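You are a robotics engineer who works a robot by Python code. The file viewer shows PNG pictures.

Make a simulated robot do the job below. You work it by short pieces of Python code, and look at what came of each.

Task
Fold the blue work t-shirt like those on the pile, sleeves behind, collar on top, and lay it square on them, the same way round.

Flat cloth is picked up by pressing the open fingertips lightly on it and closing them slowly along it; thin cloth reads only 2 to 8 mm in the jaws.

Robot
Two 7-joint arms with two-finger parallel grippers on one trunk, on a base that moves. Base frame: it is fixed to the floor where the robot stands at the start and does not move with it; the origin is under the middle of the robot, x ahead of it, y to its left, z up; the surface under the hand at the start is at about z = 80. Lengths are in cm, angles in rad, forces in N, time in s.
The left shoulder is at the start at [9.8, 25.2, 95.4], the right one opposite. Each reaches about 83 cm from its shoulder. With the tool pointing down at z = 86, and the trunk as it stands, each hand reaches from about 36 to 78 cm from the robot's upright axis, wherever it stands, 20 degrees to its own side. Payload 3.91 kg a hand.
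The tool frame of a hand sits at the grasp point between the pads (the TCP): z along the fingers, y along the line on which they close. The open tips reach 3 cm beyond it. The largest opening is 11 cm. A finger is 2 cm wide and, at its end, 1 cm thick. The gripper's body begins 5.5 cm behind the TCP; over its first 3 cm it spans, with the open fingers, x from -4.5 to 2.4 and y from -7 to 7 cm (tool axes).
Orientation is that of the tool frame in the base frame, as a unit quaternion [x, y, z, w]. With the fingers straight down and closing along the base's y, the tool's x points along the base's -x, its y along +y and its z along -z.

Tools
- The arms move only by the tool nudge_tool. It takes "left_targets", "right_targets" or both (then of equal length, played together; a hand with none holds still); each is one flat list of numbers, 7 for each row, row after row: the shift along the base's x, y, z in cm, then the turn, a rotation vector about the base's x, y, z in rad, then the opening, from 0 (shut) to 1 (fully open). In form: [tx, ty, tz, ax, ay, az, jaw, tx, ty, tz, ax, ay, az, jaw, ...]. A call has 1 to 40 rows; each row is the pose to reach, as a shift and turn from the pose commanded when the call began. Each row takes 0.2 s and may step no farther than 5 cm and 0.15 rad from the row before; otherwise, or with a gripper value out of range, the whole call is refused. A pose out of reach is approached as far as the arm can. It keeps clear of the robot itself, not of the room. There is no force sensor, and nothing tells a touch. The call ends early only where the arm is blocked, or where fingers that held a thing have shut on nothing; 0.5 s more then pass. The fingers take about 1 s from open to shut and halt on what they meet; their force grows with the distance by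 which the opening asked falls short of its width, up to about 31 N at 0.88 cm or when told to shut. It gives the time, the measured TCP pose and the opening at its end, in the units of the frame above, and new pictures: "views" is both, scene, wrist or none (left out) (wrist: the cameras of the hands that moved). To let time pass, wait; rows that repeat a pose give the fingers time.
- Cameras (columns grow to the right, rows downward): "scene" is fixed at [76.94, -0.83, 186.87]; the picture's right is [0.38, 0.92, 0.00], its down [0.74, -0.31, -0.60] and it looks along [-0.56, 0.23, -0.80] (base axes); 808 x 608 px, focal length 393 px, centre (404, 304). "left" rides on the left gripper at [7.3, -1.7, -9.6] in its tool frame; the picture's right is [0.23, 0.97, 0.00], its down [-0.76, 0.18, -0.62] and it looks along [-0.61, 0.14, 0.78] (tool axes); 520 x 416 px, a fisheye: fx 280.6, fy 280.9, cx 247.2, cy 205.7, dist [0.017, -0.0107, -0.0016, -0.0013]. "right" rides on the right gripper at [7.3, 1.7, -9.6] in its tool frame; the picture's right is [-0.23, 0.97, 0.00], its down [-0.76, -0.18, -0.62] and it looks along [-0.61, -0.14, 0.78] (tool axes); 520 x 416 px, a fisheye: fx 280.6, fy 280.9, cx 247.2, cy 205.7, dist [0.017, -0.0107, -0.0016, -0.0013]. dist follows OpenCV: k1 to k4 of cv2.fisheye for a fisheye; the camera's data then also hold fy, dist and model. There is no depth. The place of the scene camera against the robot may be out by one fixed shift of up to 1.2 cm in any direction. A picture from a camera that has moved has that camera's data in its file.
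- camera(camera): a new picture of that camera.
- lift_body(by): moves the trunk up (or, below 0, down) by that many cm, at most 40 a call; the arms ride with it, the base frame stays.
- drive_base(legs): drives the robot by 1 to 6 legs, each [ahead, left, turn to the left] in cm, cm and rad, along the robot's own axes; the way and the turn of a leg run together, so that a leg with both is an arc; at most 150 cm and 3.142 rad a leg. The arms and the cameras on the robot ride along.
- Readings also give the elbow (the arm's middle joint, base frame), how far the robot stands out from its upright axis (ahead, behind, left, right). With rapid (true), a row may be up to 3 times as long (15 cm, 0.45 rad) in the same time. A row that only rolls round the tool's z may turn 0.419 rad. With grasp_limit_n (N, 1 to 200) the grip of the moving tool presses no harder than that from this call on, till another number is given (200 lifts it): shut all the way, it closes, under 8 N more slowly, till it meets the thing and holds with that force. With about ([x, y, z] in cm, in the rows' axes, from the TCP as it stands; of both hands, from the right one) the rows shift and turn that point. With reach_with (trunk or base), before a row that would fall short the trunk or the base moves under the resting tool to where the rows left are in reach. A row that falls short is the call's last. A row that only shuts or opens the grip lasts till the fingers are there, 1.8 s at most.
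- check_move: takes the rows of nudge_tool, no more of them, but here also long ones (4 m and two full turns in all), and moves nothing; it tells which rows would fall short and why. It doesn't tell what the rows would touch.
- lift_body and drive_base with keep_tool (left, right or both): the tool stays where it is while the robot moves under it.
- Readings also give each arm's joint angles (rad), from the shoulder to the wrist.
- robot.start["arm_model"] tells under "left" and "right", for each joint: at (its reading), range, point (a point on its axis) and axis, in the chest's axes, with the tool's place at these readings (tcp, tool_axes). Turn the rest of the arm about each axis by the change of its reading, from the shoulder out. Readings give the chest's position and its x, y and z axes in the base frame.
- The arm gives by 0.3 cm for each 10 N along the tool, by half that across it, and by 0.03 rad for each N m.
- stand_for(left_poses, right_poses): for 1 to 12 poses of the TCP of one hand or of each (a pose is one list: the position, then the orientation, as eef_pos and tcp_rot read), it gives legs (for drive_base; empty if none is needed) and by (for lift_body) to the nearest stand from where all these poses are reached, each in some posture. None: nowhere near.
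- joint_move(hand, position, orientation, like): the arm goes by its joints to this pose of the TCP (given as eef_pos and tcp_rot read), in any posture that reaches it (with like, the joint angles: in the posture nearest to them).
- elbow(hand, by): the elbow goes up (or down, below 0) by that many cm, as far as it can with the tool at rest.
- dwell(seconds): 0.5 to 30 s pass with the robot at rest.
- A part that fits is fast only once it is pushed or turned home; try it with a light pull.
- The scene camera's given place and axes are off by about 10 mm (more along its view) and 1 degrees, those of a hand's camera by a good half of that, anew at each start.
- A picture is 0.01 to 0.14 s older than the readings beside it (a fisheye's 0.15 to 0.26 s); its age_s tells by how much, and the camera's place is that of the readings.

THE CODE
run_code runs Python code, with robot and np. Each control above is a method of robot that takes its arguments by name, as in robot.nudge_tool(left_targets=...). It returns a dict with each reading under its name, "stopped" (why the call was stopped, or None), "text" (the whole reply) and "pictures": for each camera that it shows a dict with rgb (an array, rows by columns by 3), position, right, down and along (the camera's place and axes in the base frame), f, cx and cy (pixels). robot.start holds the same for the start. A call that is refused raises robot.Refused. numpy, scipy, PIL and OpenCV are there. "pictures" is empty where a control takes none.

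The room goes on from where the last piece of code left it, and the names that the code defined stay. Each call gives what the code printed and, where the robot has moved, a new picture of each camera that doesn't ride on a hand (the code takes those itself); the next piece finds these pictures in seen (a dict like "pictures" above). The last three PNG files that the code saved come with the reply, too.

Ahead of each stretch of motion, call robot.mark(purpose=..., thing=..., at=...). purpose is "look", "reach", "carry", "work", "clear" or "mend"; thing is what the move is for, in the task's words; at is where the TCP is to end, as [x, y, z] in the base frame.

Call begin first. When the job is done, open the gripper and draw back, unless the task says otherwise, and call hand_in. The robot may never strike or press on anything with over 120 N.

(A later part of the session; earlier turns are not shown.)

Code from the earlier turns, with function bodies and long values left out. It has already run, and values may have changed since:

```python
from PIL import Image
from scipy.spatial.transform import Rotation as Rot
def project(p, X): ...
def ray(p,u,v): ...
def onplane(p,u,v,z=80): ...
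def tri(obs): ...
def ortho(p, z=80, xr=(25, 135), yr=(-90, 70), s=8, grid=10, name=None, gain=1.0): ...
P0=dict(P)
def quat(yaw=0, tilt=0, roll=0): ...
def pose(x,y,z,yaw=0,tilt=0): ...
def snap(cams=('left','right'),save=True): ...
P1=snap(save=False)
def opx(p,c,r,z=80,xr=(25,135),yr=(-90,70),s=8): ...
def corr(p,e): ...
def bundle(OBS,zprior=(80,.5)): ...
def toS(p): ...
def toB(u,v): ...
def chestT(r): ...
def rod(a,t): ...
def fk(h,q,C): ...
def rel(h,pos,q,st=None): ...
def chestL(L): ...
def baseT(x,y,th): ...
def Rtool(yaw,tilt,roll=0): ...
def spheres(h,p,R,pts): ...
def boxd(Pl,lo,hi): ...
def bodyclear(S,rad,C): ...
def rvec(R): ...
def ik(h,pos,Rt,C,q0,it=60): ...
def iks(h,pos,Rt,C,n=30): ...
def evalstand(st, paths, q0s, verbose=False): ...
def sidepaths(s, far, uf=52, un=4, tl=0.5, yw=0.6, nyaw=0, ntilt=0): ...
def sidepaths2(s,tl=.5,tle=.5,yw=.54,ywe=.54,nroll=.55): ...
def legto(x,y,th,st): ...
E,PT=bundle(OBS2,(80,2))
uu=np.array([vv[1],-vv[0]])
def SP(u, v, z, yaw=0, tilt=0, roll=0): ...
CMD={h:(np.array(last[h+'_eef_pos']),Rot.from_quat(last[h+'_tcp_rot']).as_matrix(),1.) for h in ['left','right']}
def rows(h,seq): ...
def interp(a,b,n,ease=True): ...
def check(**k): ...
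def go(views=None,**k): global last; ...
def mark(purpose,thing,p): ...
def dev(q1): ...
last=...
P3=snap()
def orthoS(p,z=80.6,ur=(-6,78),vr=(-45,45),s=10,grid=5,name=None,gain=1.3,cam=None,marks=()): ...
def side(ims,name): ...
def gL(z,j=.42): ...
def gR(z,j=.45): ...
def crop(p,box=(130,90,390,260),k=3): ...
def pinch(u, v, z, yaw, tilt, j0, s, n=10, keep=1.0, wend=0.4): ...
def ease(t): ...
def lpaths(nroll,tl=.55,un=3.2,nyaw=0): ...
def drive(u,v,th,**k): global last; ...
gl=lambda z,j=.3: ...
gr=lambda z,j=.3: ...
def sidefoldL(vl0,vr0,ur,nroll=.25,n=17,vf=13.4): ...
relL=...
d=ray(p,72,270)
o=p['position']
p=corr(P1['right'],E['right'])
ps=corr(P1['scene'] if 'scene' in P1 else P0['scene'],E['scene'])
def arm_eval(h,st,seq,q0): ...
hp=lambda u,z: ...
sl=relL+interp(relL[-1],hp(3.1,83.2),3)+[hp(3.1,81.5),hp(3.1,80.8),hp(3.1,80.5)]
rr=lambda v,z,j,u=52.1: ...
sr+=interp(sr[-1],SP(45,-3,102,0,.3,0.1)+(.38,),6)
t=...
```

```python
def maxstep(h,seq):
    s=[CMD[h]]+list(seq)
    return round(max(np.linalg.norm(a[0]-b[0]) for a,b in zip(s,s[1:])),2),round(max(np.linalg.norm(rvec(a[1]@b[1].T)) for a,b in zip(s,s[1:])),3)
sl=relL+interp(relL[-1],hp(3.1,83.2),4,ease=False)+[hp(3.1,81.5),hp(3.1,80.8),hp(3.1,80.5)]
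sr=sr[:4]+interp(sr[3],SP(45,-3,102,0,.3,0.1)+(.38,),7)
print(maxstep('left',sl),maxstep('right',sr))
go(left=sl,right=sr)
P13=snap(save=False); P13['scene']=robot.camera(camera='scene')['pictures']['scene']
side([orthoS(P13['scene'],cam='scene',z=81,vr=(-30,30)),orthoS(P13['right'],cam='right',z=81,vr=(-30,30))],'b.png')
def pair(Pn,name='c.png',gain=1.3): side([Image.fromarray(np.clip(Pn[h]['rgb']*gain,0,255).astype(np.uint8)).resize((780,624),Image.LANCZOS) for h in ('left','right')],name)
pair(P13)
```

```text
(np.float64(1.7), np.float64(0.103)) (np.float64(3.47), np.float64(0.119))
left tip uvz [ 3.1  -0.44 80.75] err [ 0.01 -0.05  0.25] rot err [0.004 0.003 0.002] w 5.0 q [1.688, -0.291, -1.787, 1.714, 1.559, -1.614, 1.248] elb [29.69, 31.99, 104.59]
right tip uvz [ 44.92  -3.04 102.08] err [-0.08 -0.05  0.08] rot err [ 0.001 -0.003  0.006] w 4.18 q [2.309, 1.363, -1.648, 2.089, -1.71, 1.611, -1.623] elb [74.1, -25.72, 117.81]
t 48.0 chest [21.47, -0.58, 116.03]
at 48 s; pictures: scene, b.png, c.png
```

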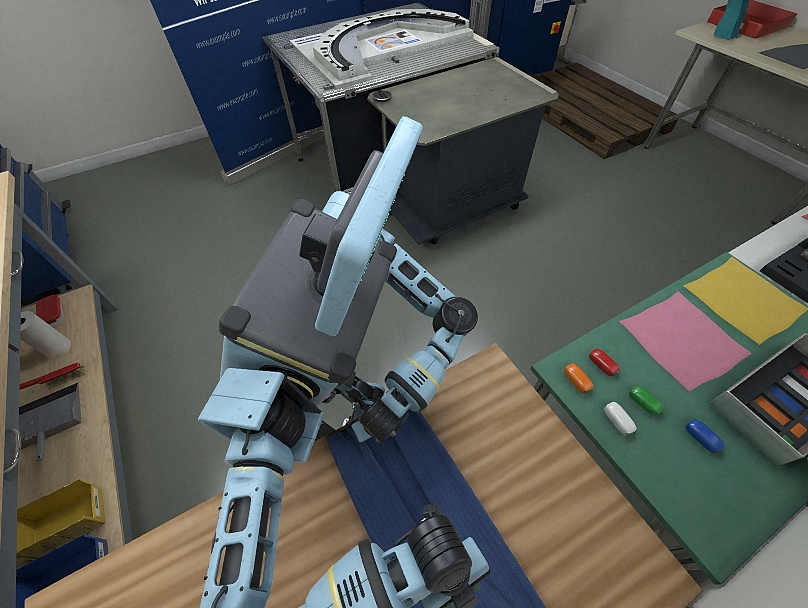

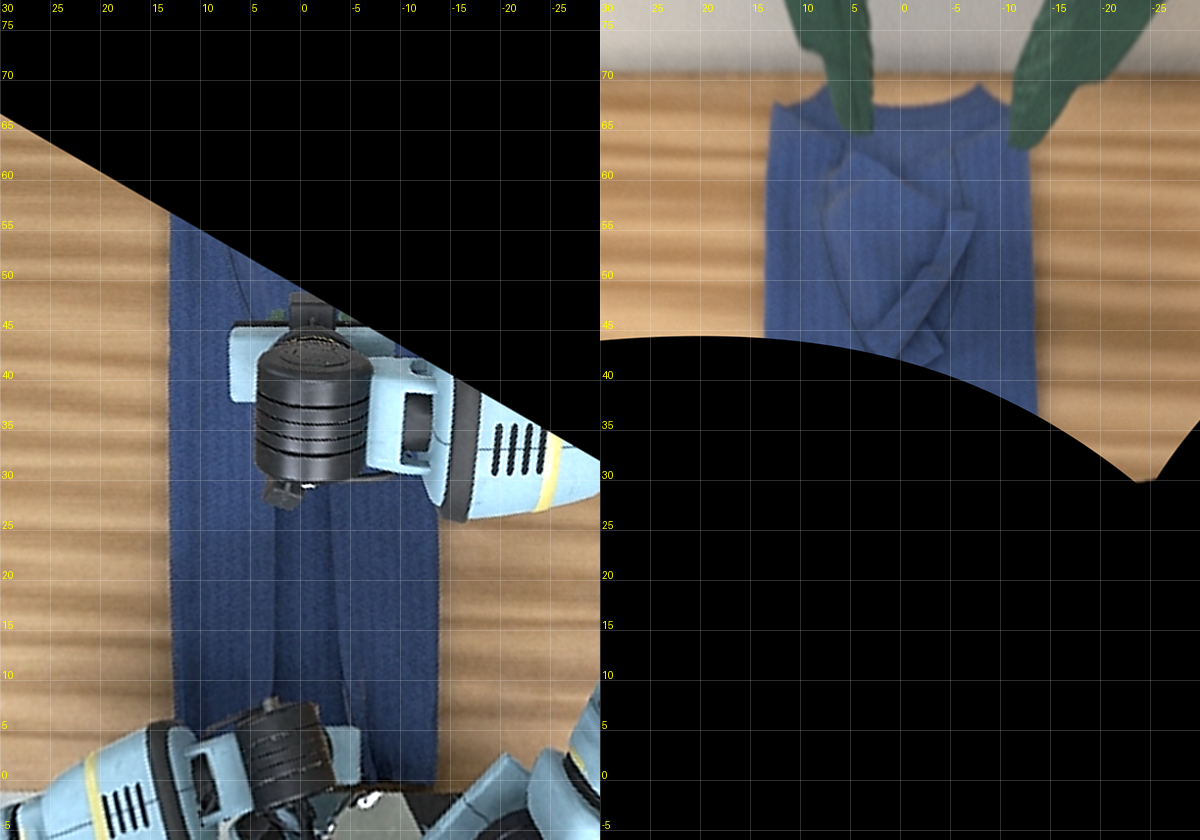

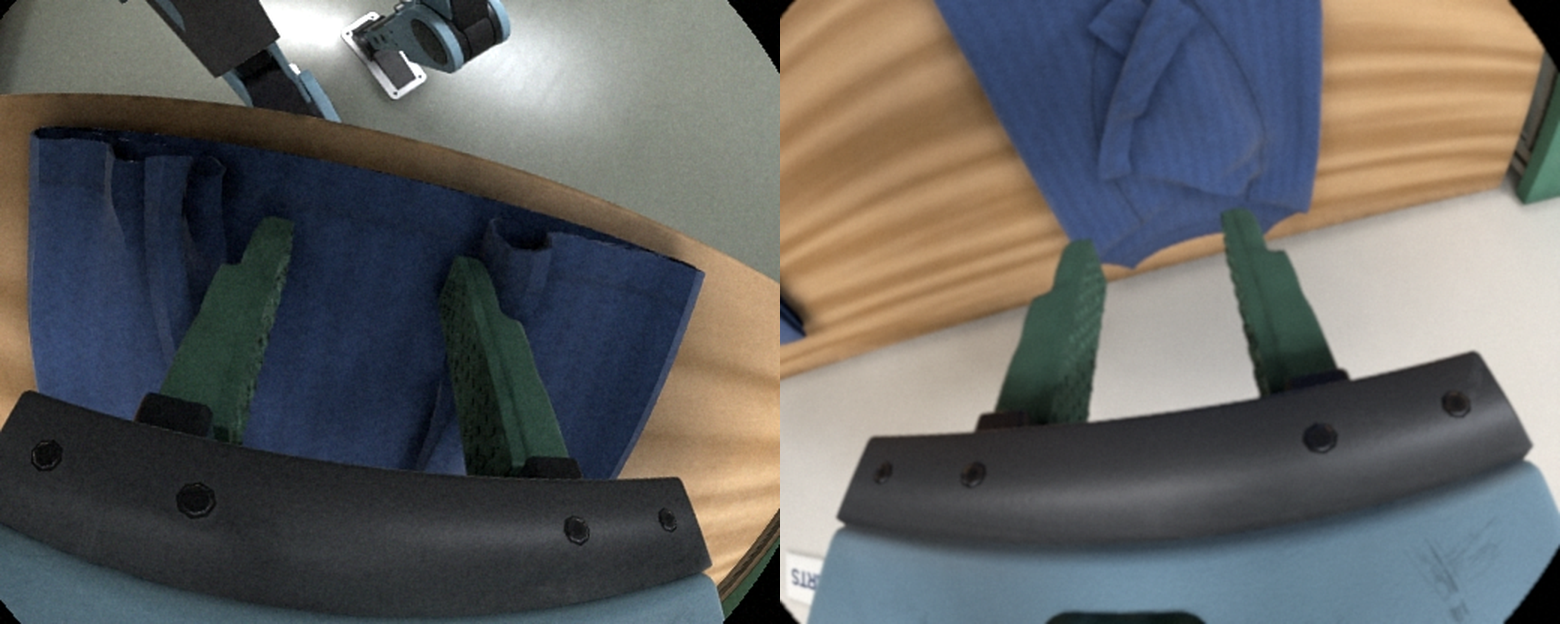

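```python
sl=interp(CMD['left'],hp(-1.4,80.52),7)
mark('work','hem of the blue work t-shirt',sl[-1][0])
go(left=sl)
P14=snap(save=False); P14['scene']=robot.camera(camera='scene')['pictures']['scene']
side([orthoS(P14['scene'],cam='scene',z=81,vr=(-30,30),ur=(-10,74)),orthoS(P14['right'],cam='right',z=81,vr=(-30,30),ur=(-10,74))],'b.png'); pair(P14)
```

```text
left tip uvz [-1.24 -0.41 80.74] err [ 0.15 -0.    0.22] rot err [ 0.006 -0.004  0.002] w 5.0 q [1.676, -0.239, -1.813, 1.887, 1.529, -1.599, 1.374] elb [28.6, 33.2, 104.01]
t 49.8 chest [21.51, -0.59, 116.02]
at 50 s; pictures: scene, b.png, c.png
```

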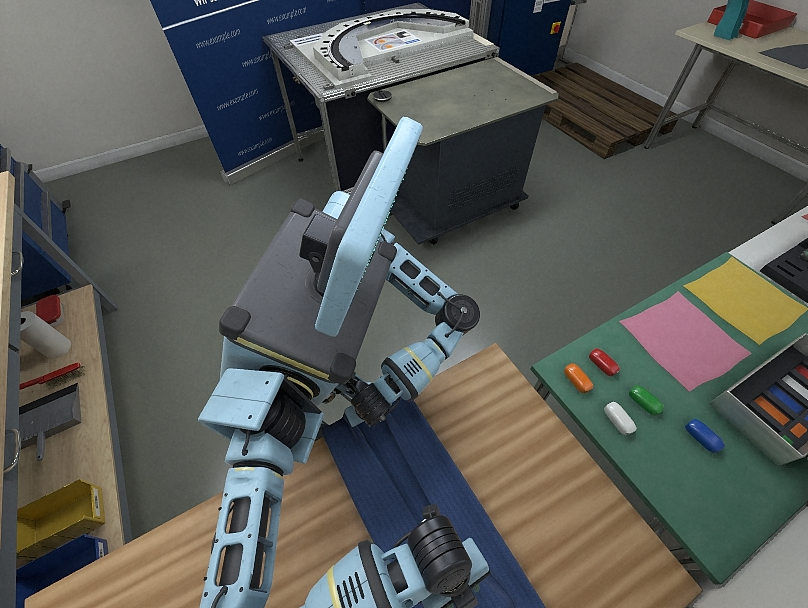

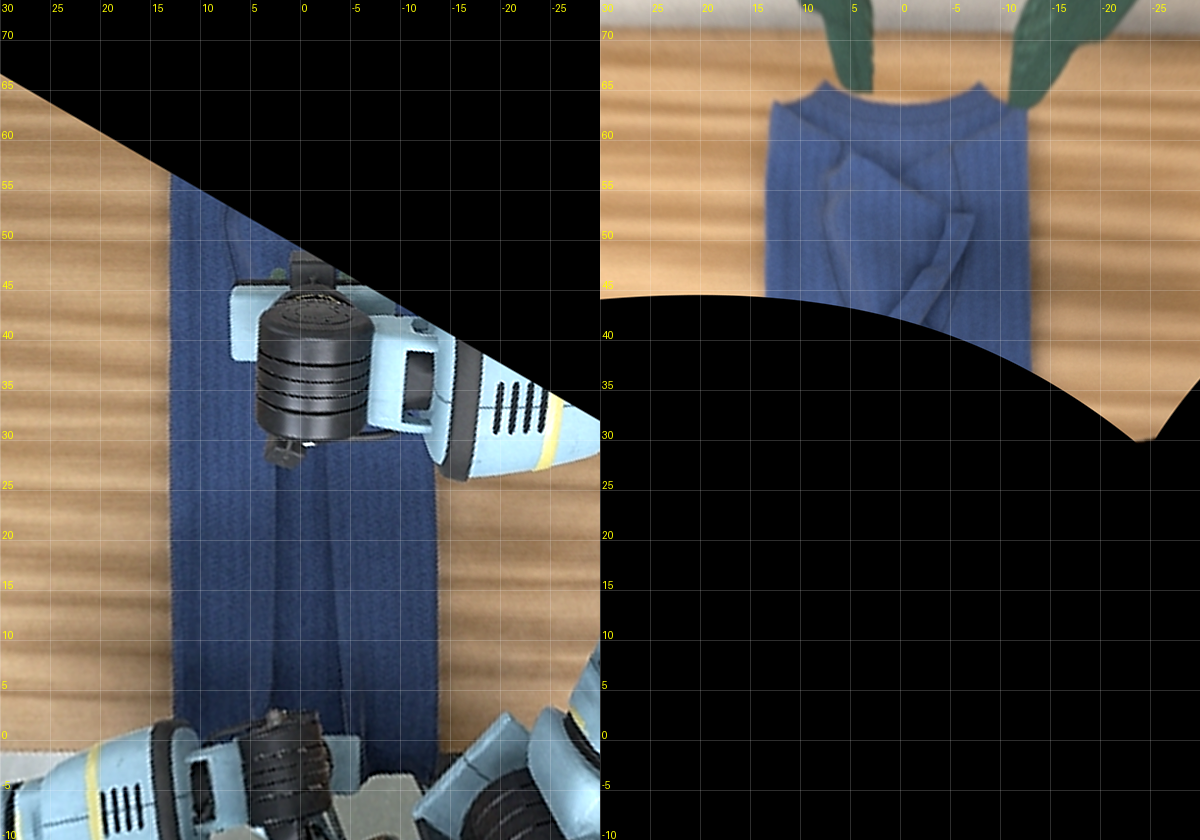

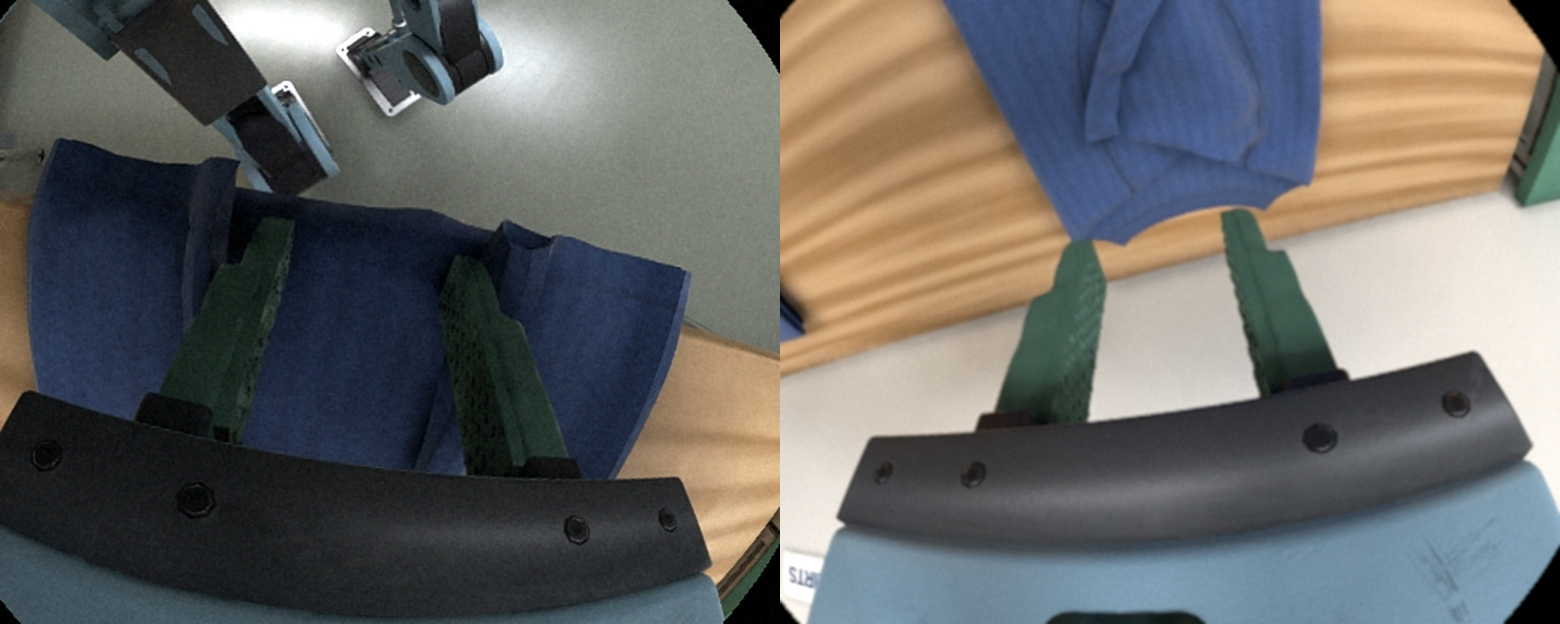

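```python
sl=[hp(-1.4,81.3),hp(-1.2,83)]; sl+=interp(sl[-1],SP(7,23,99,.7,.25)+(.36,),10)
print(maxstep('left',sl)); t=robot.check_move(left_targets=rows('left',sl))['text']; print(t)
if 'every row' in t:
    mark('clear','hem of the blue work t-shirt',sl[-1][0])
    go(left=sl)
    P15=snap(('left',),save=False); P15['scene']=robot.camera(camera='scene')['pictures']['scene']
    mark('reach','shoulders of the blue work t-shirt',SP(28,3,99,0,.25)[0])
    drive(-10,.3,0)
    P16=snap(save=False); P16['scene']=last['pictures']['scene']
    side([orthoS(P16['left'],cam='left',z=81,vr=(-30,30),ur=(15,74)),orthoS(P16['right'],cam='right',z=83.5,vr=(-85,-5),ur=(15,74))],'b.png'); pair(P16)
    print(last['text'])
```

```text
(np.float64(3.66), np.float64(0.115))
every row is in reach
left tip uvz [ 7.   23.   99.02] err [-0.    0.01  0.02] rot err [-0.003  0.001 -0.001] w 3.89 q [2.073, 0.356, -1.45, 2.189, 1.452, -1.689, 1.716] elb [14.4, 46.99, 117.39]
t 54.5 chest [21.51, -0.59, 116.01]
leg [9.64482322094346, 3.506820316837714, -0.800150327110769]
left tip uvz [28.58  1.93 99.02] w 3.89
right tip uvz [ 34.96 -43.66 102.01] w 4.18
base uv [-9.85259547 -0.20179954] -0.020849672889231244 t 57.2
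t: 57.2
left_eef_pos: [62.67, 10.55, 101.93]
left_tcp_rot: [0.0, 0.992, 0.0, 0.124]
left_gripper_width: 3.89
left_joint angles: [2.073, 0.356, -1.45, 2.189, 1.452, -1.691, 1.716]
left_elbow: [60.2, 41.2, 117.42]
right_eef_pos: [74.81, -33.47, 104.86]
right_tcp_rot: [0.344, 0.925, -0.004, 0.159]
right_gripper_width: 4.18
right_joint angles: [2.307, 1.363, -1.648, 2.089, -1.712, 1.607, -1.623]
right_elbow: [46.8, -51.79, 117.79]
trunk travel left (down, up): [-41.4, 10.1]
robot x, y, heading: [25.58, 3.42, 0.11]
stands out: [49.0, 28.0, 40.0, 64.0]
chest position: [29.86, 3.99, 116.0]
chest axes: [[0.899, 0.0908, -0.4285], [-0.1005, 0.9949, -0.0001], [0.4263, 0.0432, 0.9035]]
at 57 s; pictures: scene, b.png, c.png
```

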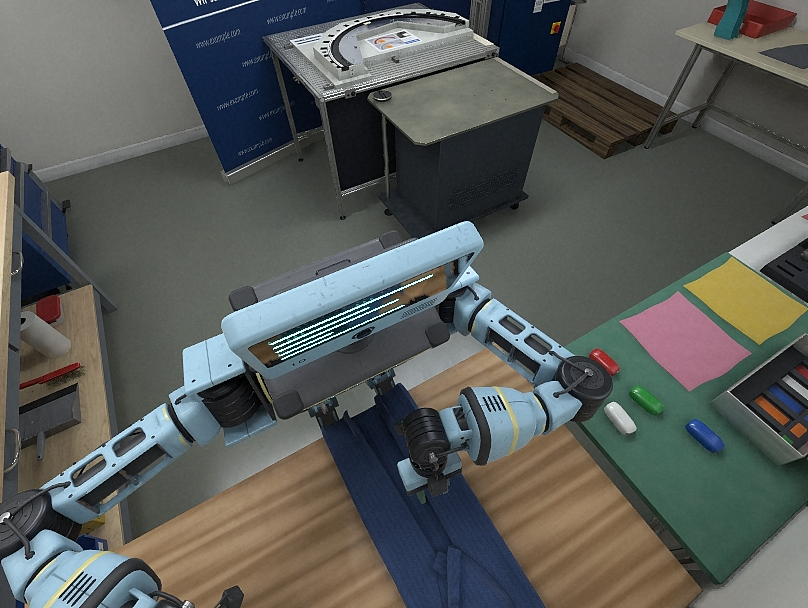

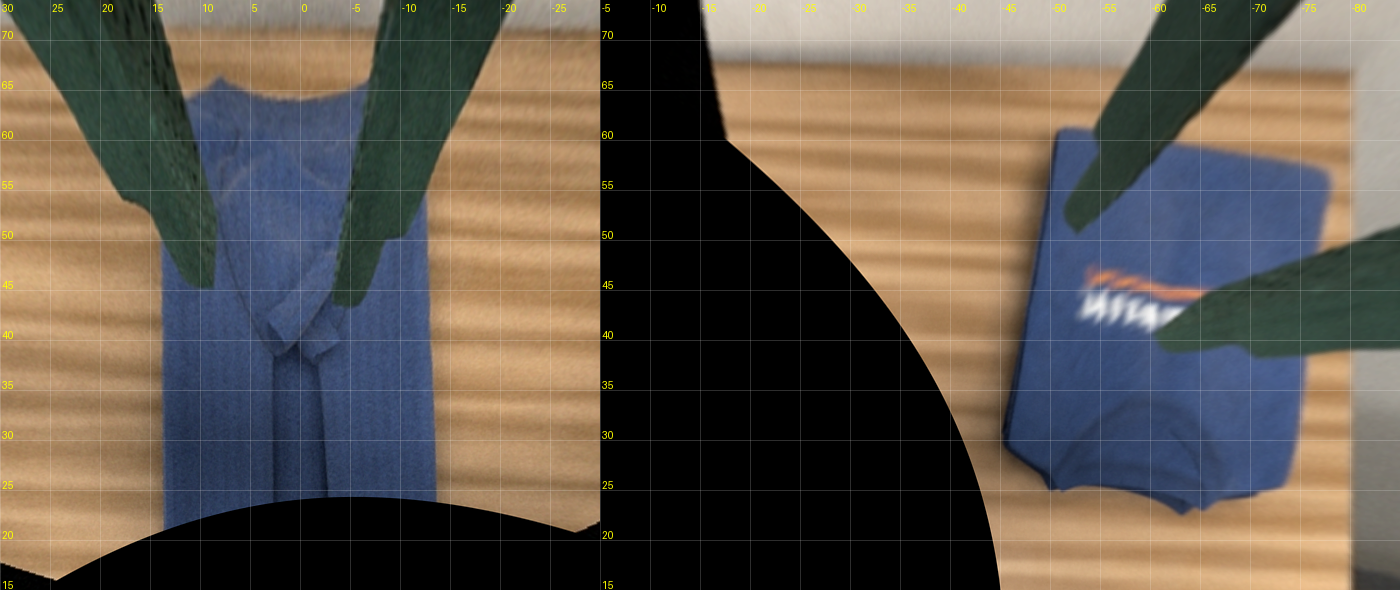

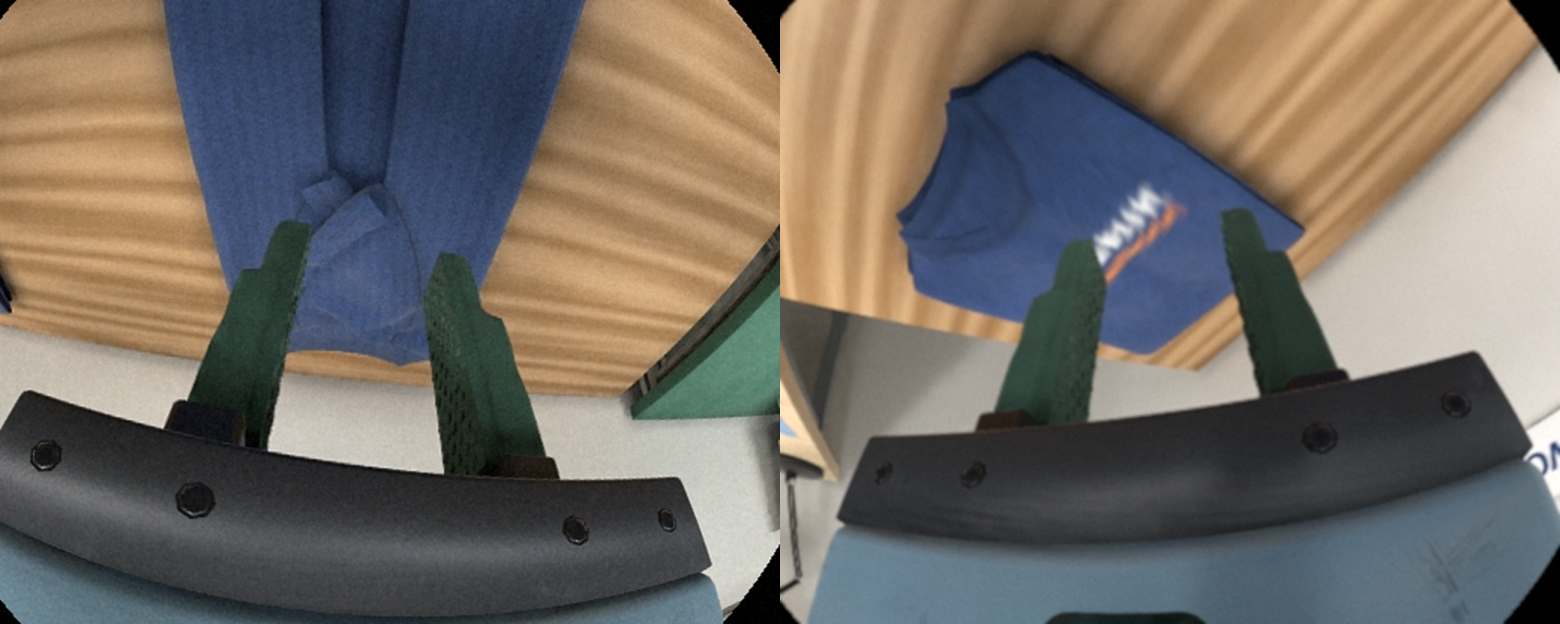

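```python
C=chestT(last)
tR=SP(47,-14,95,0,.35)
qt,e=ik('right',tR[0],tR[1],C,[2.0,.55,-1.65,1.7,1.1,-1.3,1.3]); print(np.round(qt,2),e)
qn=np.array(last['right_joint angles'])
for t in np.linspace(0,1,9):
    p,R,pts,_=fk('right',qn+(qt-qn)*t,C); tip=p+3*R[:,2]; print(np.round(np.r_[toS(tip),tip[2]],1),end=' ')
preL=SP(57,12,90,0,.38)+(.33,)
sl=interp(CMD['left'],preL,10); print(maxstep('left',sl)); check(left=sl+[SP(62,11.5,80.5,0,.35)+(.3,)])
```

```text
[ 2.06  0.55 -1.62  1.76  1.28 -1.41  1.21] 0.005366281790577896
[ 35.  -43.6 102. ] [ 37.2 -29.7 102.8] [ 38.6 -18.3 108.4] [ 42.  -11.7 115.7] [ 48.   -9.7 120.3] [ 54.4 -10.7 119.2] [ 57.9 -12.4 112.2] [ 55.4 -13.4 102.5] [ 47. -14.  95.] (np.float64(3.96), np.float64(0.024))
every row is in reach
at 57 s; pictures: scene
```

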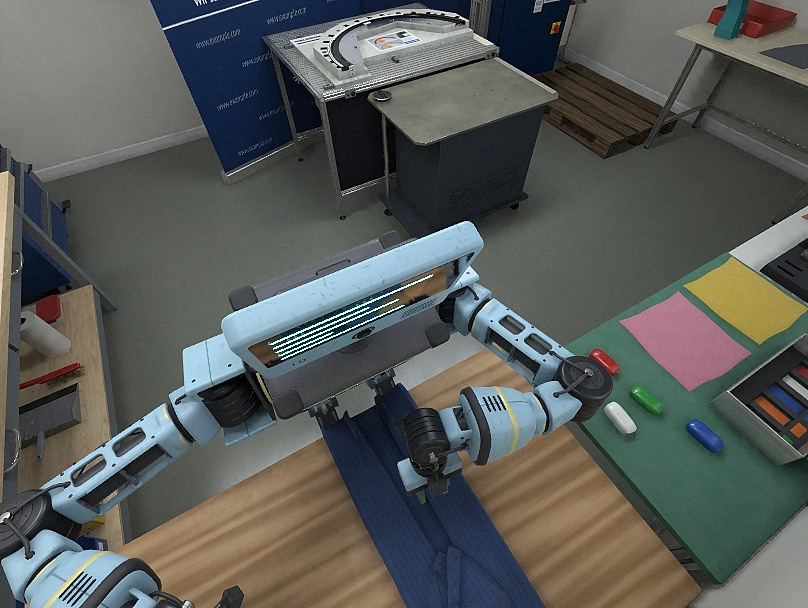

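```python
mark('reach','left shoulder of the blue work t-shirt',preL[0])
go(left=sl)
mark('reach','right shoulder of the blue work t-shirt',tR[0])
for (u,v,z,tl) in [(47,-14,95,.35),(48,-14,100,.5),(48,-15,104,.7),(48,-18,108,.9)]:
    tR=SP(u,v,z,0,tl); qt,e=ik('right',tR[0],tR[1],C,[2.0,.55,-1.65,1.7,1.1,-1.3,1.3])
    try:
        r=robot.joint_move(hand='right',position=[float(a) for a in tR[0]],orientation=[float(a) for a in Rot.from_matrix(tR[1]).as_quat()],like=[float(a) for a in qt])
        last=r; CMD['right']=tR+(.38,); print((u,v,z,tl),r['text']); break
    except robot.Refused as ex: print('refused',ex)
P17=snap(save=False); pair(P17)
side([orthoS(P17['left'],cam='left',z=80.8,vr=(-20,20),ur=(45,74),s=18),orthoS(P17['right'],cam='right',z=80.8,vr=(-20,20),ur=(45,74),s=18)],'b.png')
```

```text
left tip uvz [57.01 12.   89.91] err [ 0.02  0.   -0.09] rot err [ 0.002  0.005 -0.004] w 3.6 q [1.92, 0.433, -1.566, 1.353, 1.18, -1.307, 0.997] elb [59.19, 43.62, 112.22]
t 59.7 chest [29.86, 3.98, 116.01]
(47, -14, 95, 0.35) t: 65.1
left_eef_pos: [89.15, 24.08, 92.8]
left_tcp_rot: [-0.063, 0.98, 0.012, 0.189]
left_gripper_width: 3.6
left_joint angles: [1.927, 0.438, -1.562, 1.363, 1.178, -1.311, 1.004]
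left_elbow: [59.22, 43.69, 112.11]
right_eef_pos: [82.74, -2.97, 97.86]
right_tcp_rot: [-0.066, 0.982, 0.012, 0.176]
right_gripper_width: 4.18
right_joint angles: [2.019, 0.553, -1.553, 1.766, 1.248, -1.456, 1.196]
right_elbow: [65.49, -32.81, 115.1]
trunk travel left (down, up): [-41.4, 10.1]
robot x, y, heading: [25.6, 3.42, 0.108]
stands out: [67.0, 29.0, 43.0, 46.0]
chest position: [29.92, 3.98, 115.79]
chest axes: [[0.8974, 0.0903, -0.4318], [-0.1001, 0.995, 0.0], [0.4296, 0.0432, 0.902]]
at 65 s; pictures: scene, c.png, b.png
```

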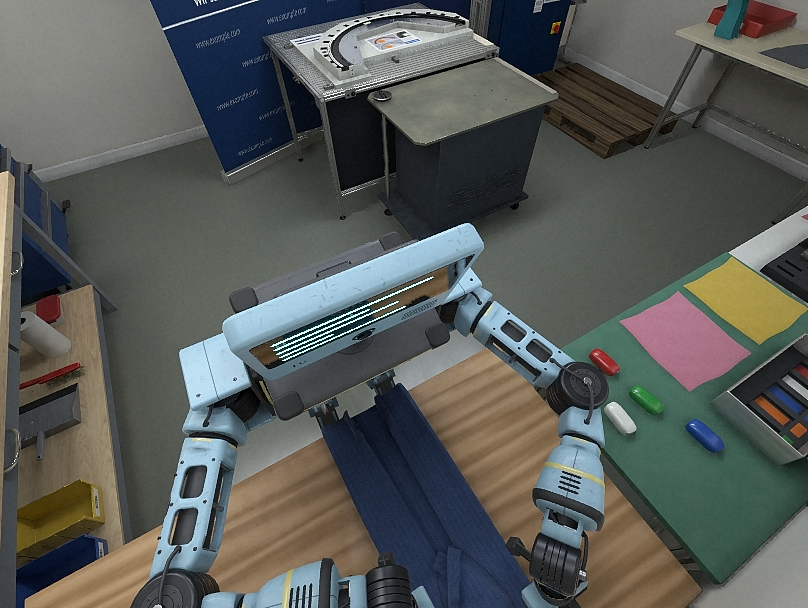

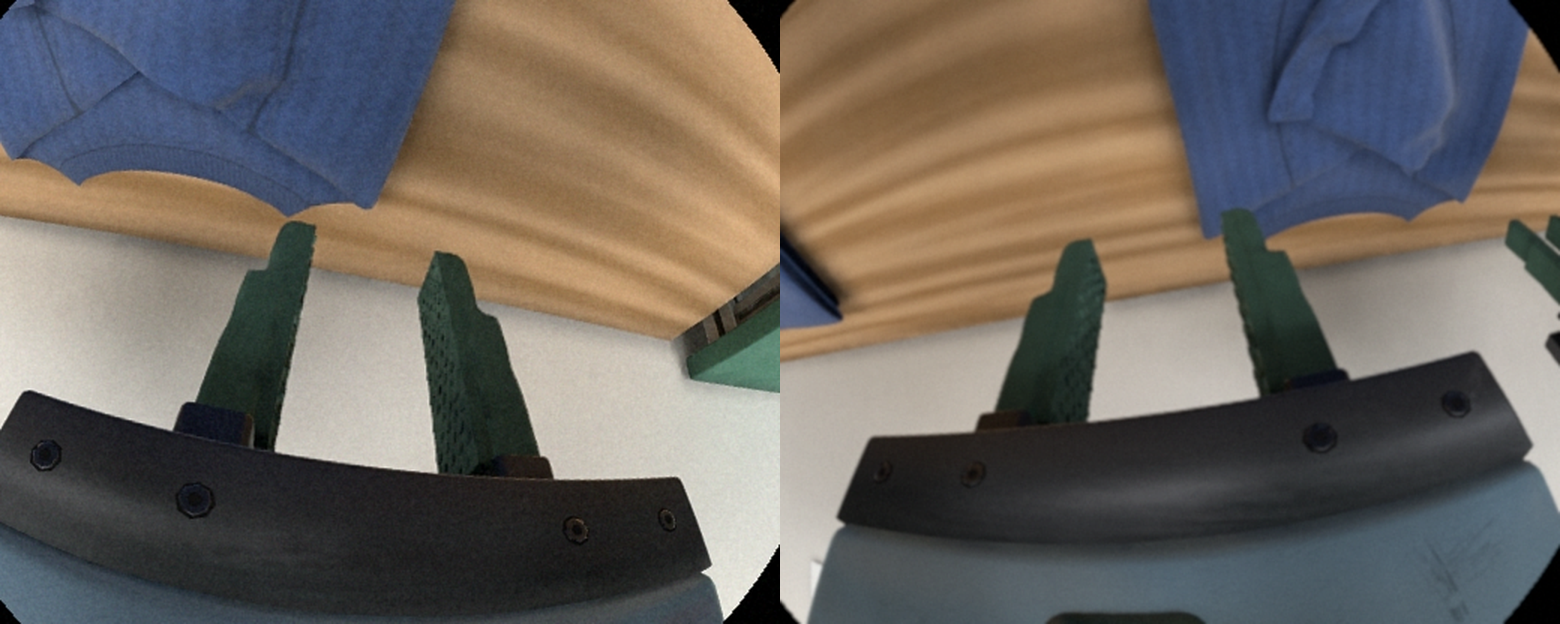

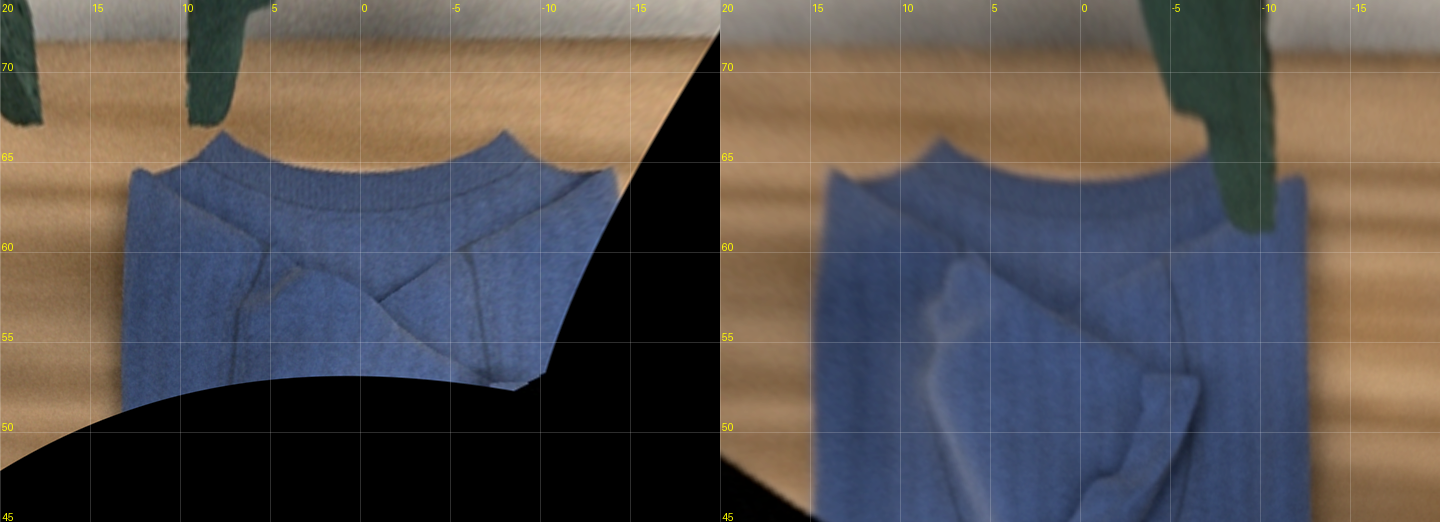

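```python
def both(f): return f(1),f(-1)
for back in (28,34,40,46):
  for tl in (1.2,1.45):
    def path(s):
        return [SP(62.3,s*10,80.8,0,.35)+(0,),SP(53,s*9,92,0,.6)+(0,),SP(43,s*9,103,0,.9)+(0,),SP(8+back,s*9,92,0,(.9+tl)/2)+(0,),SP(-1+back,s*9,82.6,0,tl)+(0,),
                SP(-7+back,s*10,81,0,1.5,s*.7)+(.5,),SP(-2+back,s*10.5,79.5,0,1.57,s*1.57)+(.5,)]
    a,b=both(path); print(back,tl,end=' '); 
    print(robot.check_move(left_targets=rows('left',a),right_targets=rows('right',b))['text'][:330])
print(Rtool(0,1.57,1.57))
```

```text
28 1.2 every row is in reach
28 1.45 every row is in reach
34 1.2 every row is in reach
34 1.45 every row is in reach
40 1.2 every row is in reach
40 1.45 every row is in reach
46 1.2 every row is in reach
46 1.45 every row is in reach
[[-7.96326711e-04  0.00000000e+00  9.99999683e-01]
 [ 9.99999366e-01  7.96326711e-04  7.96326458e-04]
 [-7.96326458e-04  9.99999683e-01 -6.34136230e-07]]
at 65 s; pictures: scene
```

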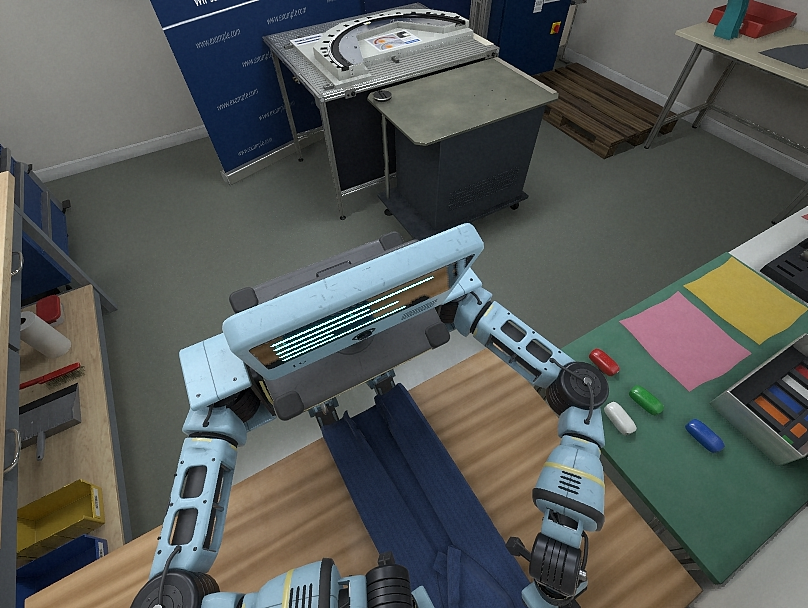

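```python
gl=lambda z,j=.3: SP(62.3,10.7,z,0,.33)+(j,)
gr=lambda z,j=.3: SP(62.3,-10.2,z,0,.33)+(j,)
sl=interp(CMD['left'],gl(82),7)+[gl(81.2),gl(80.7)]
sr=interp(CMD['right'],gr(82),7)+[gr(81.2),gr(80.7)]
print(maxstep('left',sl),maxstep('right',sr))
t=robot.check_move(left_targets=rows('left',sl),right_targets=rows('right',sr))['text']; print(t)
if 'every row' in t:
    mark('reach','shoulders of the blue work t-shirt',sr[-1][0])
    go(left=sl,right=sr)
    P18=snap(save=False); side([crop(P18['left']),crop(P18['right'])],'a.png')
```

```text
(np.float64(1.78), np.float64(0.009)) (np.float64(3.74), np.float64(0.004))
every row is in reach
left tip uvz [62.27 10.67 81.21] err [-0.04 -0.04  0.5 ] rot err [ 0.003 -0.006 -0.003] w 3.31 q [1.775, 0.176, -1.546, 0.796, 1.189, -1.138, 0.726] elb [61.0, 35.3, 107.6]
right tip uvz [ 62.25 -10.32  80.96] err [-0.06 -0.11  0.25] rot err [-0.003 -0.006  0.   ] w 3.1 q [1.775, 0.003, -1.543, 0.578, 1.222, -1.112, 0.614] elb [66.09, -14.8, 107.7]
t 67.5 chest [29.7, 3.96, 116.19]
at 68 s; pictures: scene, a.png
```

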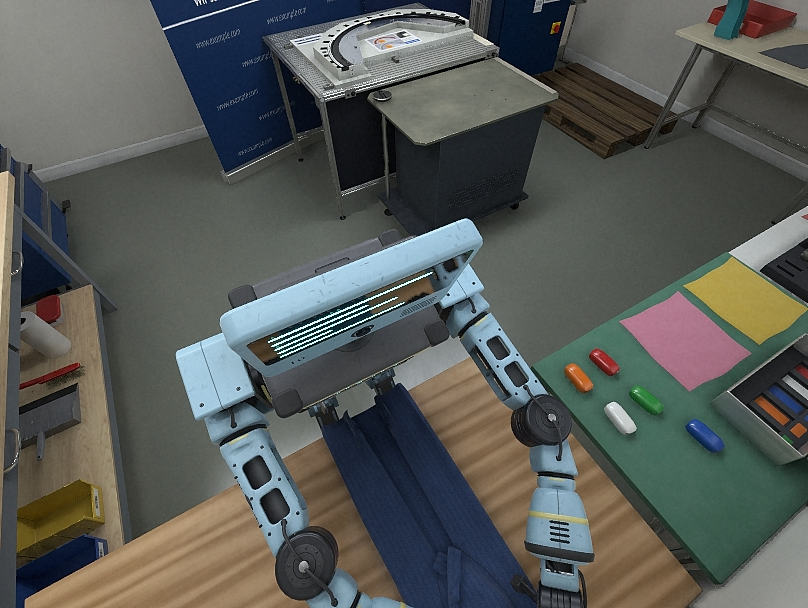

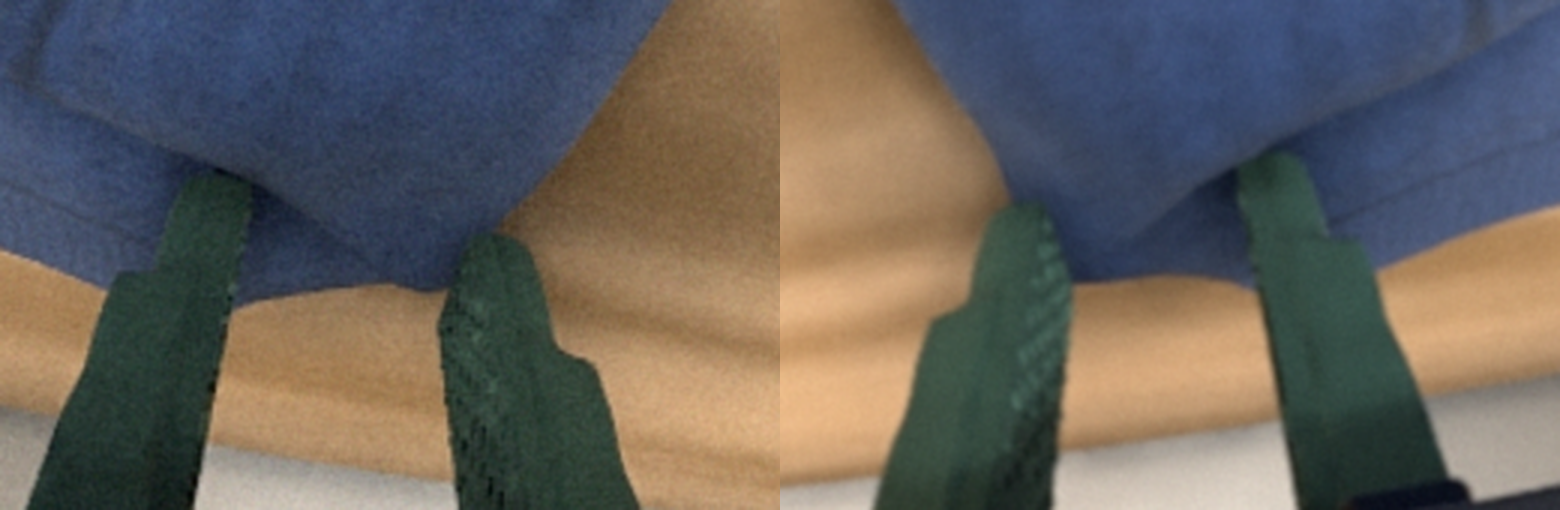

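```python
sl=pinch(62.3,10.7,80.8,0,.33,.3,-1,n=8,wend=.6); sr=pinch(62.3,-10.2,80.65,0,.33,.29,1,n=8,wend=.6)
go(left=sl,right=sr)
P19=snap(save=False); side([crop(P19['left'],(80,30,440,290),2),crop(P19['right'],(80,30,440,290),2)],'a.png')
```

```text
left tip uvz [62.29  9.34 81.16] err [-0.02 -0.02  0.36] rot err [ 0.003 -0.002 -0.001] w 0.22 q [1.775, 0.131, -1.539, 0.747, 1.189, -1.147, 0.721] elb [61.28, 33.93, 107.62]
right tip uvz [62.31 -9.03 80.96] err [ 0.   -0.11  0.3 ] rot err [-0.003 -0.006 -0.004] w 0.43 q [1.775, -0.049, -1.536, 0.51, 1.22, -1.11, 0.602] elb [65.7, -13.11, 107.7]
t 74.6 chest [29.72, 3.96, 116.17]
at 75 s; pictures: scene, a.png
```

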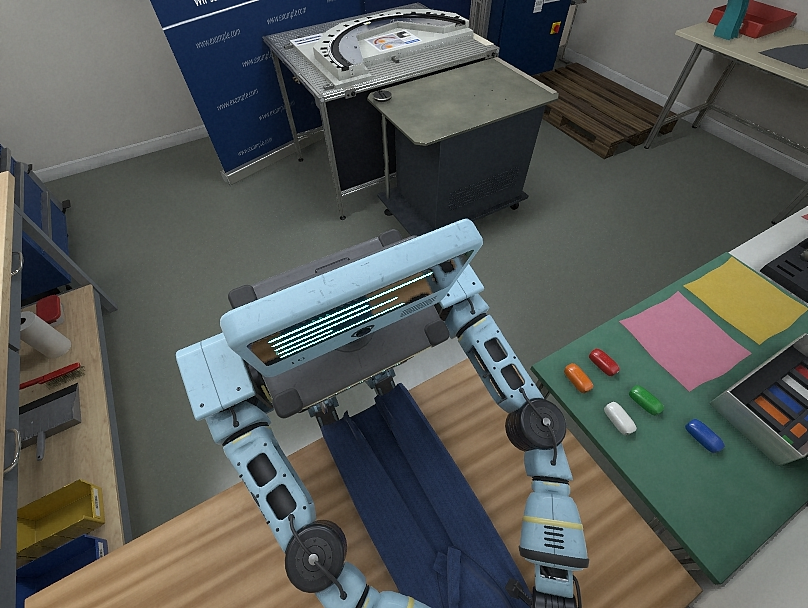

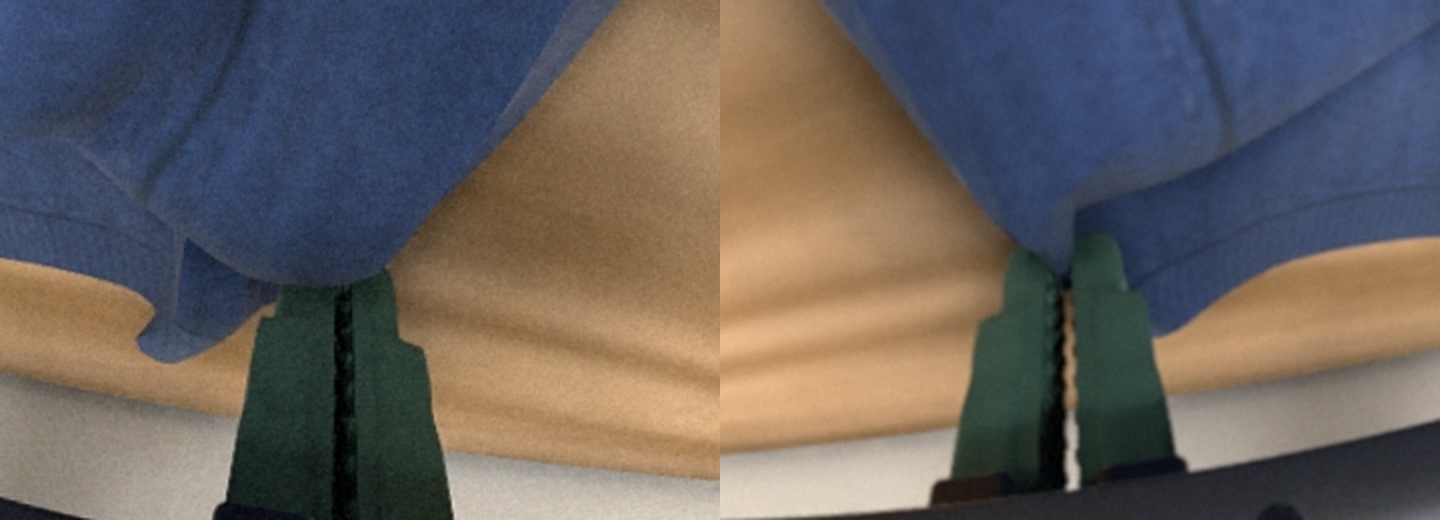

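```python
sl=interp(CMD['left'],SP(59.5,10.0,85.5,0,.42)+(0,),4); sr=interp(CMD['right'],SP(59.5,-8.9,85.5,0,.42)+(0,),4)
mark('work','shoulders of the blue work t-shirt',SP(44,-9,102,0,.9)[0])
go(left=sl,right=sr)
P20=snap(save=False); pair(P20); side([crop(P20['left']),crop(P20['right'])],'a.png')
```

```text
left tip uvz [59.43  9.98 85.52] err [-0.07 -0.02  0.02] rot err [-0.001 -0.    -0.   ] w 0.22 q [1.857, 0.335, -1.6, 1.199, 1.108, -1.192, 0.995] elb [60.2, 40.5, 109.9]
right tip uvz [59.49 -8.92 85.48] err [-0.01 -0.03 -0.02] rot err [ 0.002  0.    -0.004] w 0.43 q [1.869, 0.192, -1.625, 1.065, 1.143, -1.168, 0.948] elb [67.21, -21.0, 110.08]
t 75.9 chest [29.86, 3.98, 115.95]
at 76 s; pictures: scene, c.png, a.png
```

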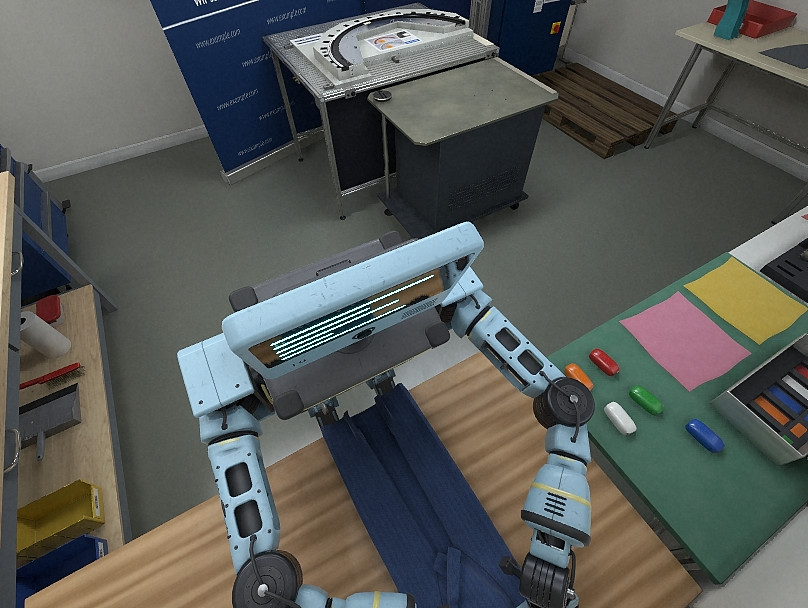

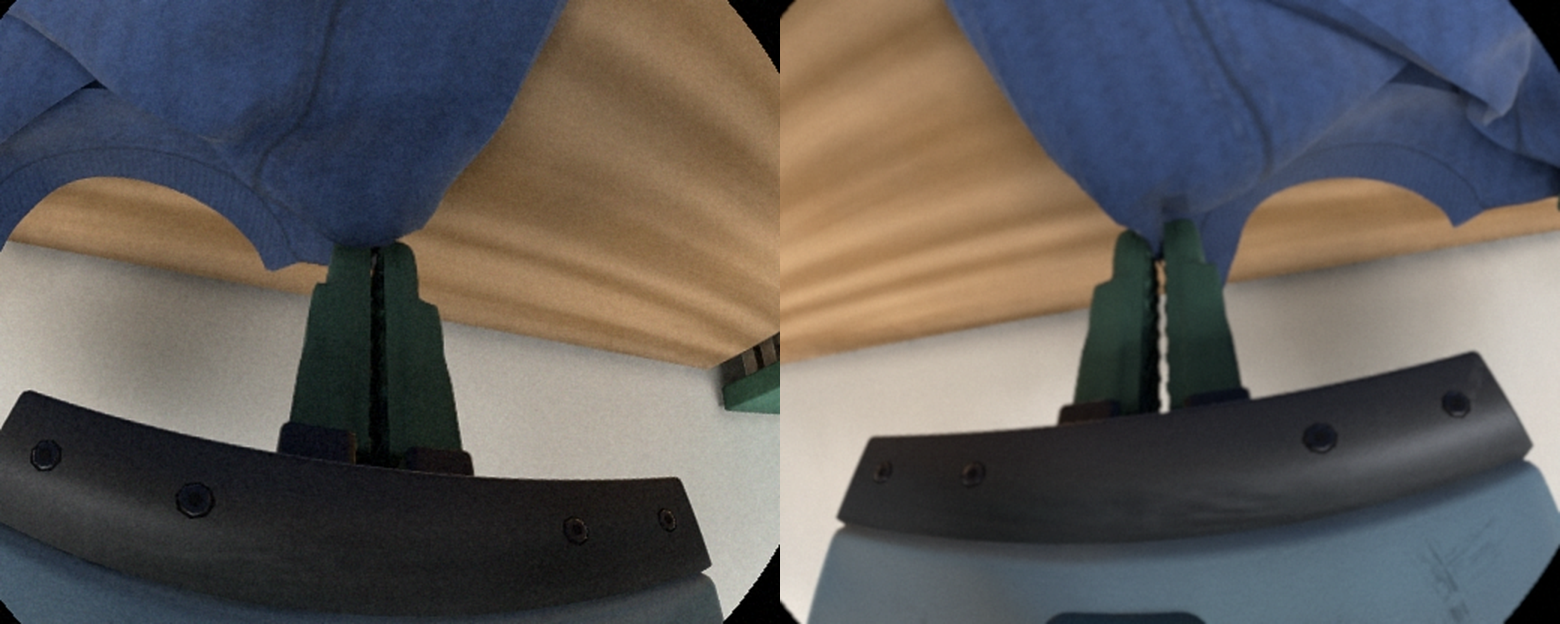

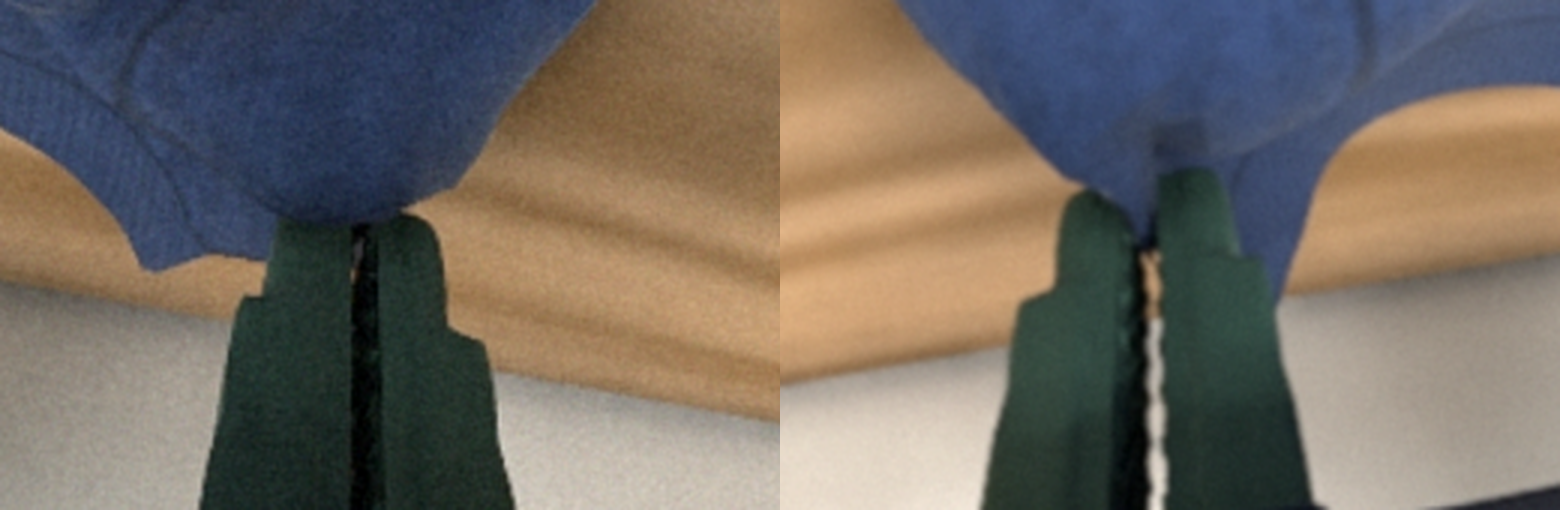

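```python
def triS(obs):
    X,res=tri([(corr(p,E[c]),u,v) for c,p,u,v in obs]); return np.round(np.r_[toS(X),X[2]],1),res
print(triS([('left',P20['left'],180,178.7),('right',P20['right'],451,150.7)]))
for h,pts in (('left',[(180,178.7),(88,119),(247,165)]),('right',[(298.7,188.7),(380,119),(253,160)])):
    for uv in pts: print(h,uv,[np.round(toS(onplane(corr(P20[h],E[h]),*uv,z)),1) for z in (82,83.5,85)])
```

```text
(array([64.9,  6.1, 83.5]), [array([ 0. , -0.3]), array([0.1, 0.3])])
left (180, 178.7) [array([67.5,  5.8]), array([65. ,  6.1]), array([62.5,  6.4])]
left (88, 119) [array([62. , -0.8]), array([60.2,  0.3]), array([58.5,  1.5])]
left (247, 165) [array([64. , 10.5]), array([62. , 10.2]), array([59.9,  9.9])]
right (298.7, 188.7) [array([69.3, -6.6]), array([66.7, -6.7]), array([64.1, -6.9])]
right (380, 119) [array([61.9, -0.4]), array([60.2, -1.2]), array([58.5, -2.1])]
right (253, 160) [array([64. , -9.7]), array([62. , -9.4]), array([60.1, -9.2])]
at 76 s; pictures: none, as the robot has not moved
```

```python
sl=interp(CMD['left'],SP(54,11.7,91.3,0,.58)+(0,),3,ease=False); sl+=interp(sl[-1],SP(43.5,11.8,102.2,0,.9)+(0,),6,ease=False)
sr=interp(CMD['right'],SP(54,-9.2,91.3,0,.58)+(0,),3,ease=False); sr+=interp(sr[-1],SP(43.5,-9.2,102.2,0,.9)+(0,),6,ease=False)
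print(maxstep('left',sl),maxstep('right',sr))
mark('work','shoulders of the blue work t-shirt',SP(-1,-9.2,82.6,0,1.45)[0])
go(left=sl,right=sr)
P21=snap(save=False); pair(P21)
```

```text
(np.float64(2.77), np.float64(0.053)) (np.float64(2.71), np.float64(0.053))
left tip uvz [ 43.47  11.8  102.26] err [-0.03 -0.    0.07] rot err [ 0.002  0.002 -0.001] w 0.22 q [2.066, 0.677, -1.597, 2.288, 0.709, -1.614, 1.628] elb [54.9, 50.5, 116.51]
right tip uvz [ 43.5   -9.21 102.26] err [-0.   -0.02  0.06] rot err [ 0.003 -0.     0.002] w 0.43 q [2.108, 0.511, -1.639, 2.189, 0.728, -1.583, 1.667] elb [65.79, -31.49, 117.8]
t 78.4 chest [29.85, 3.98, 115.97]
at 79 s; pictures: scene, c.png
```

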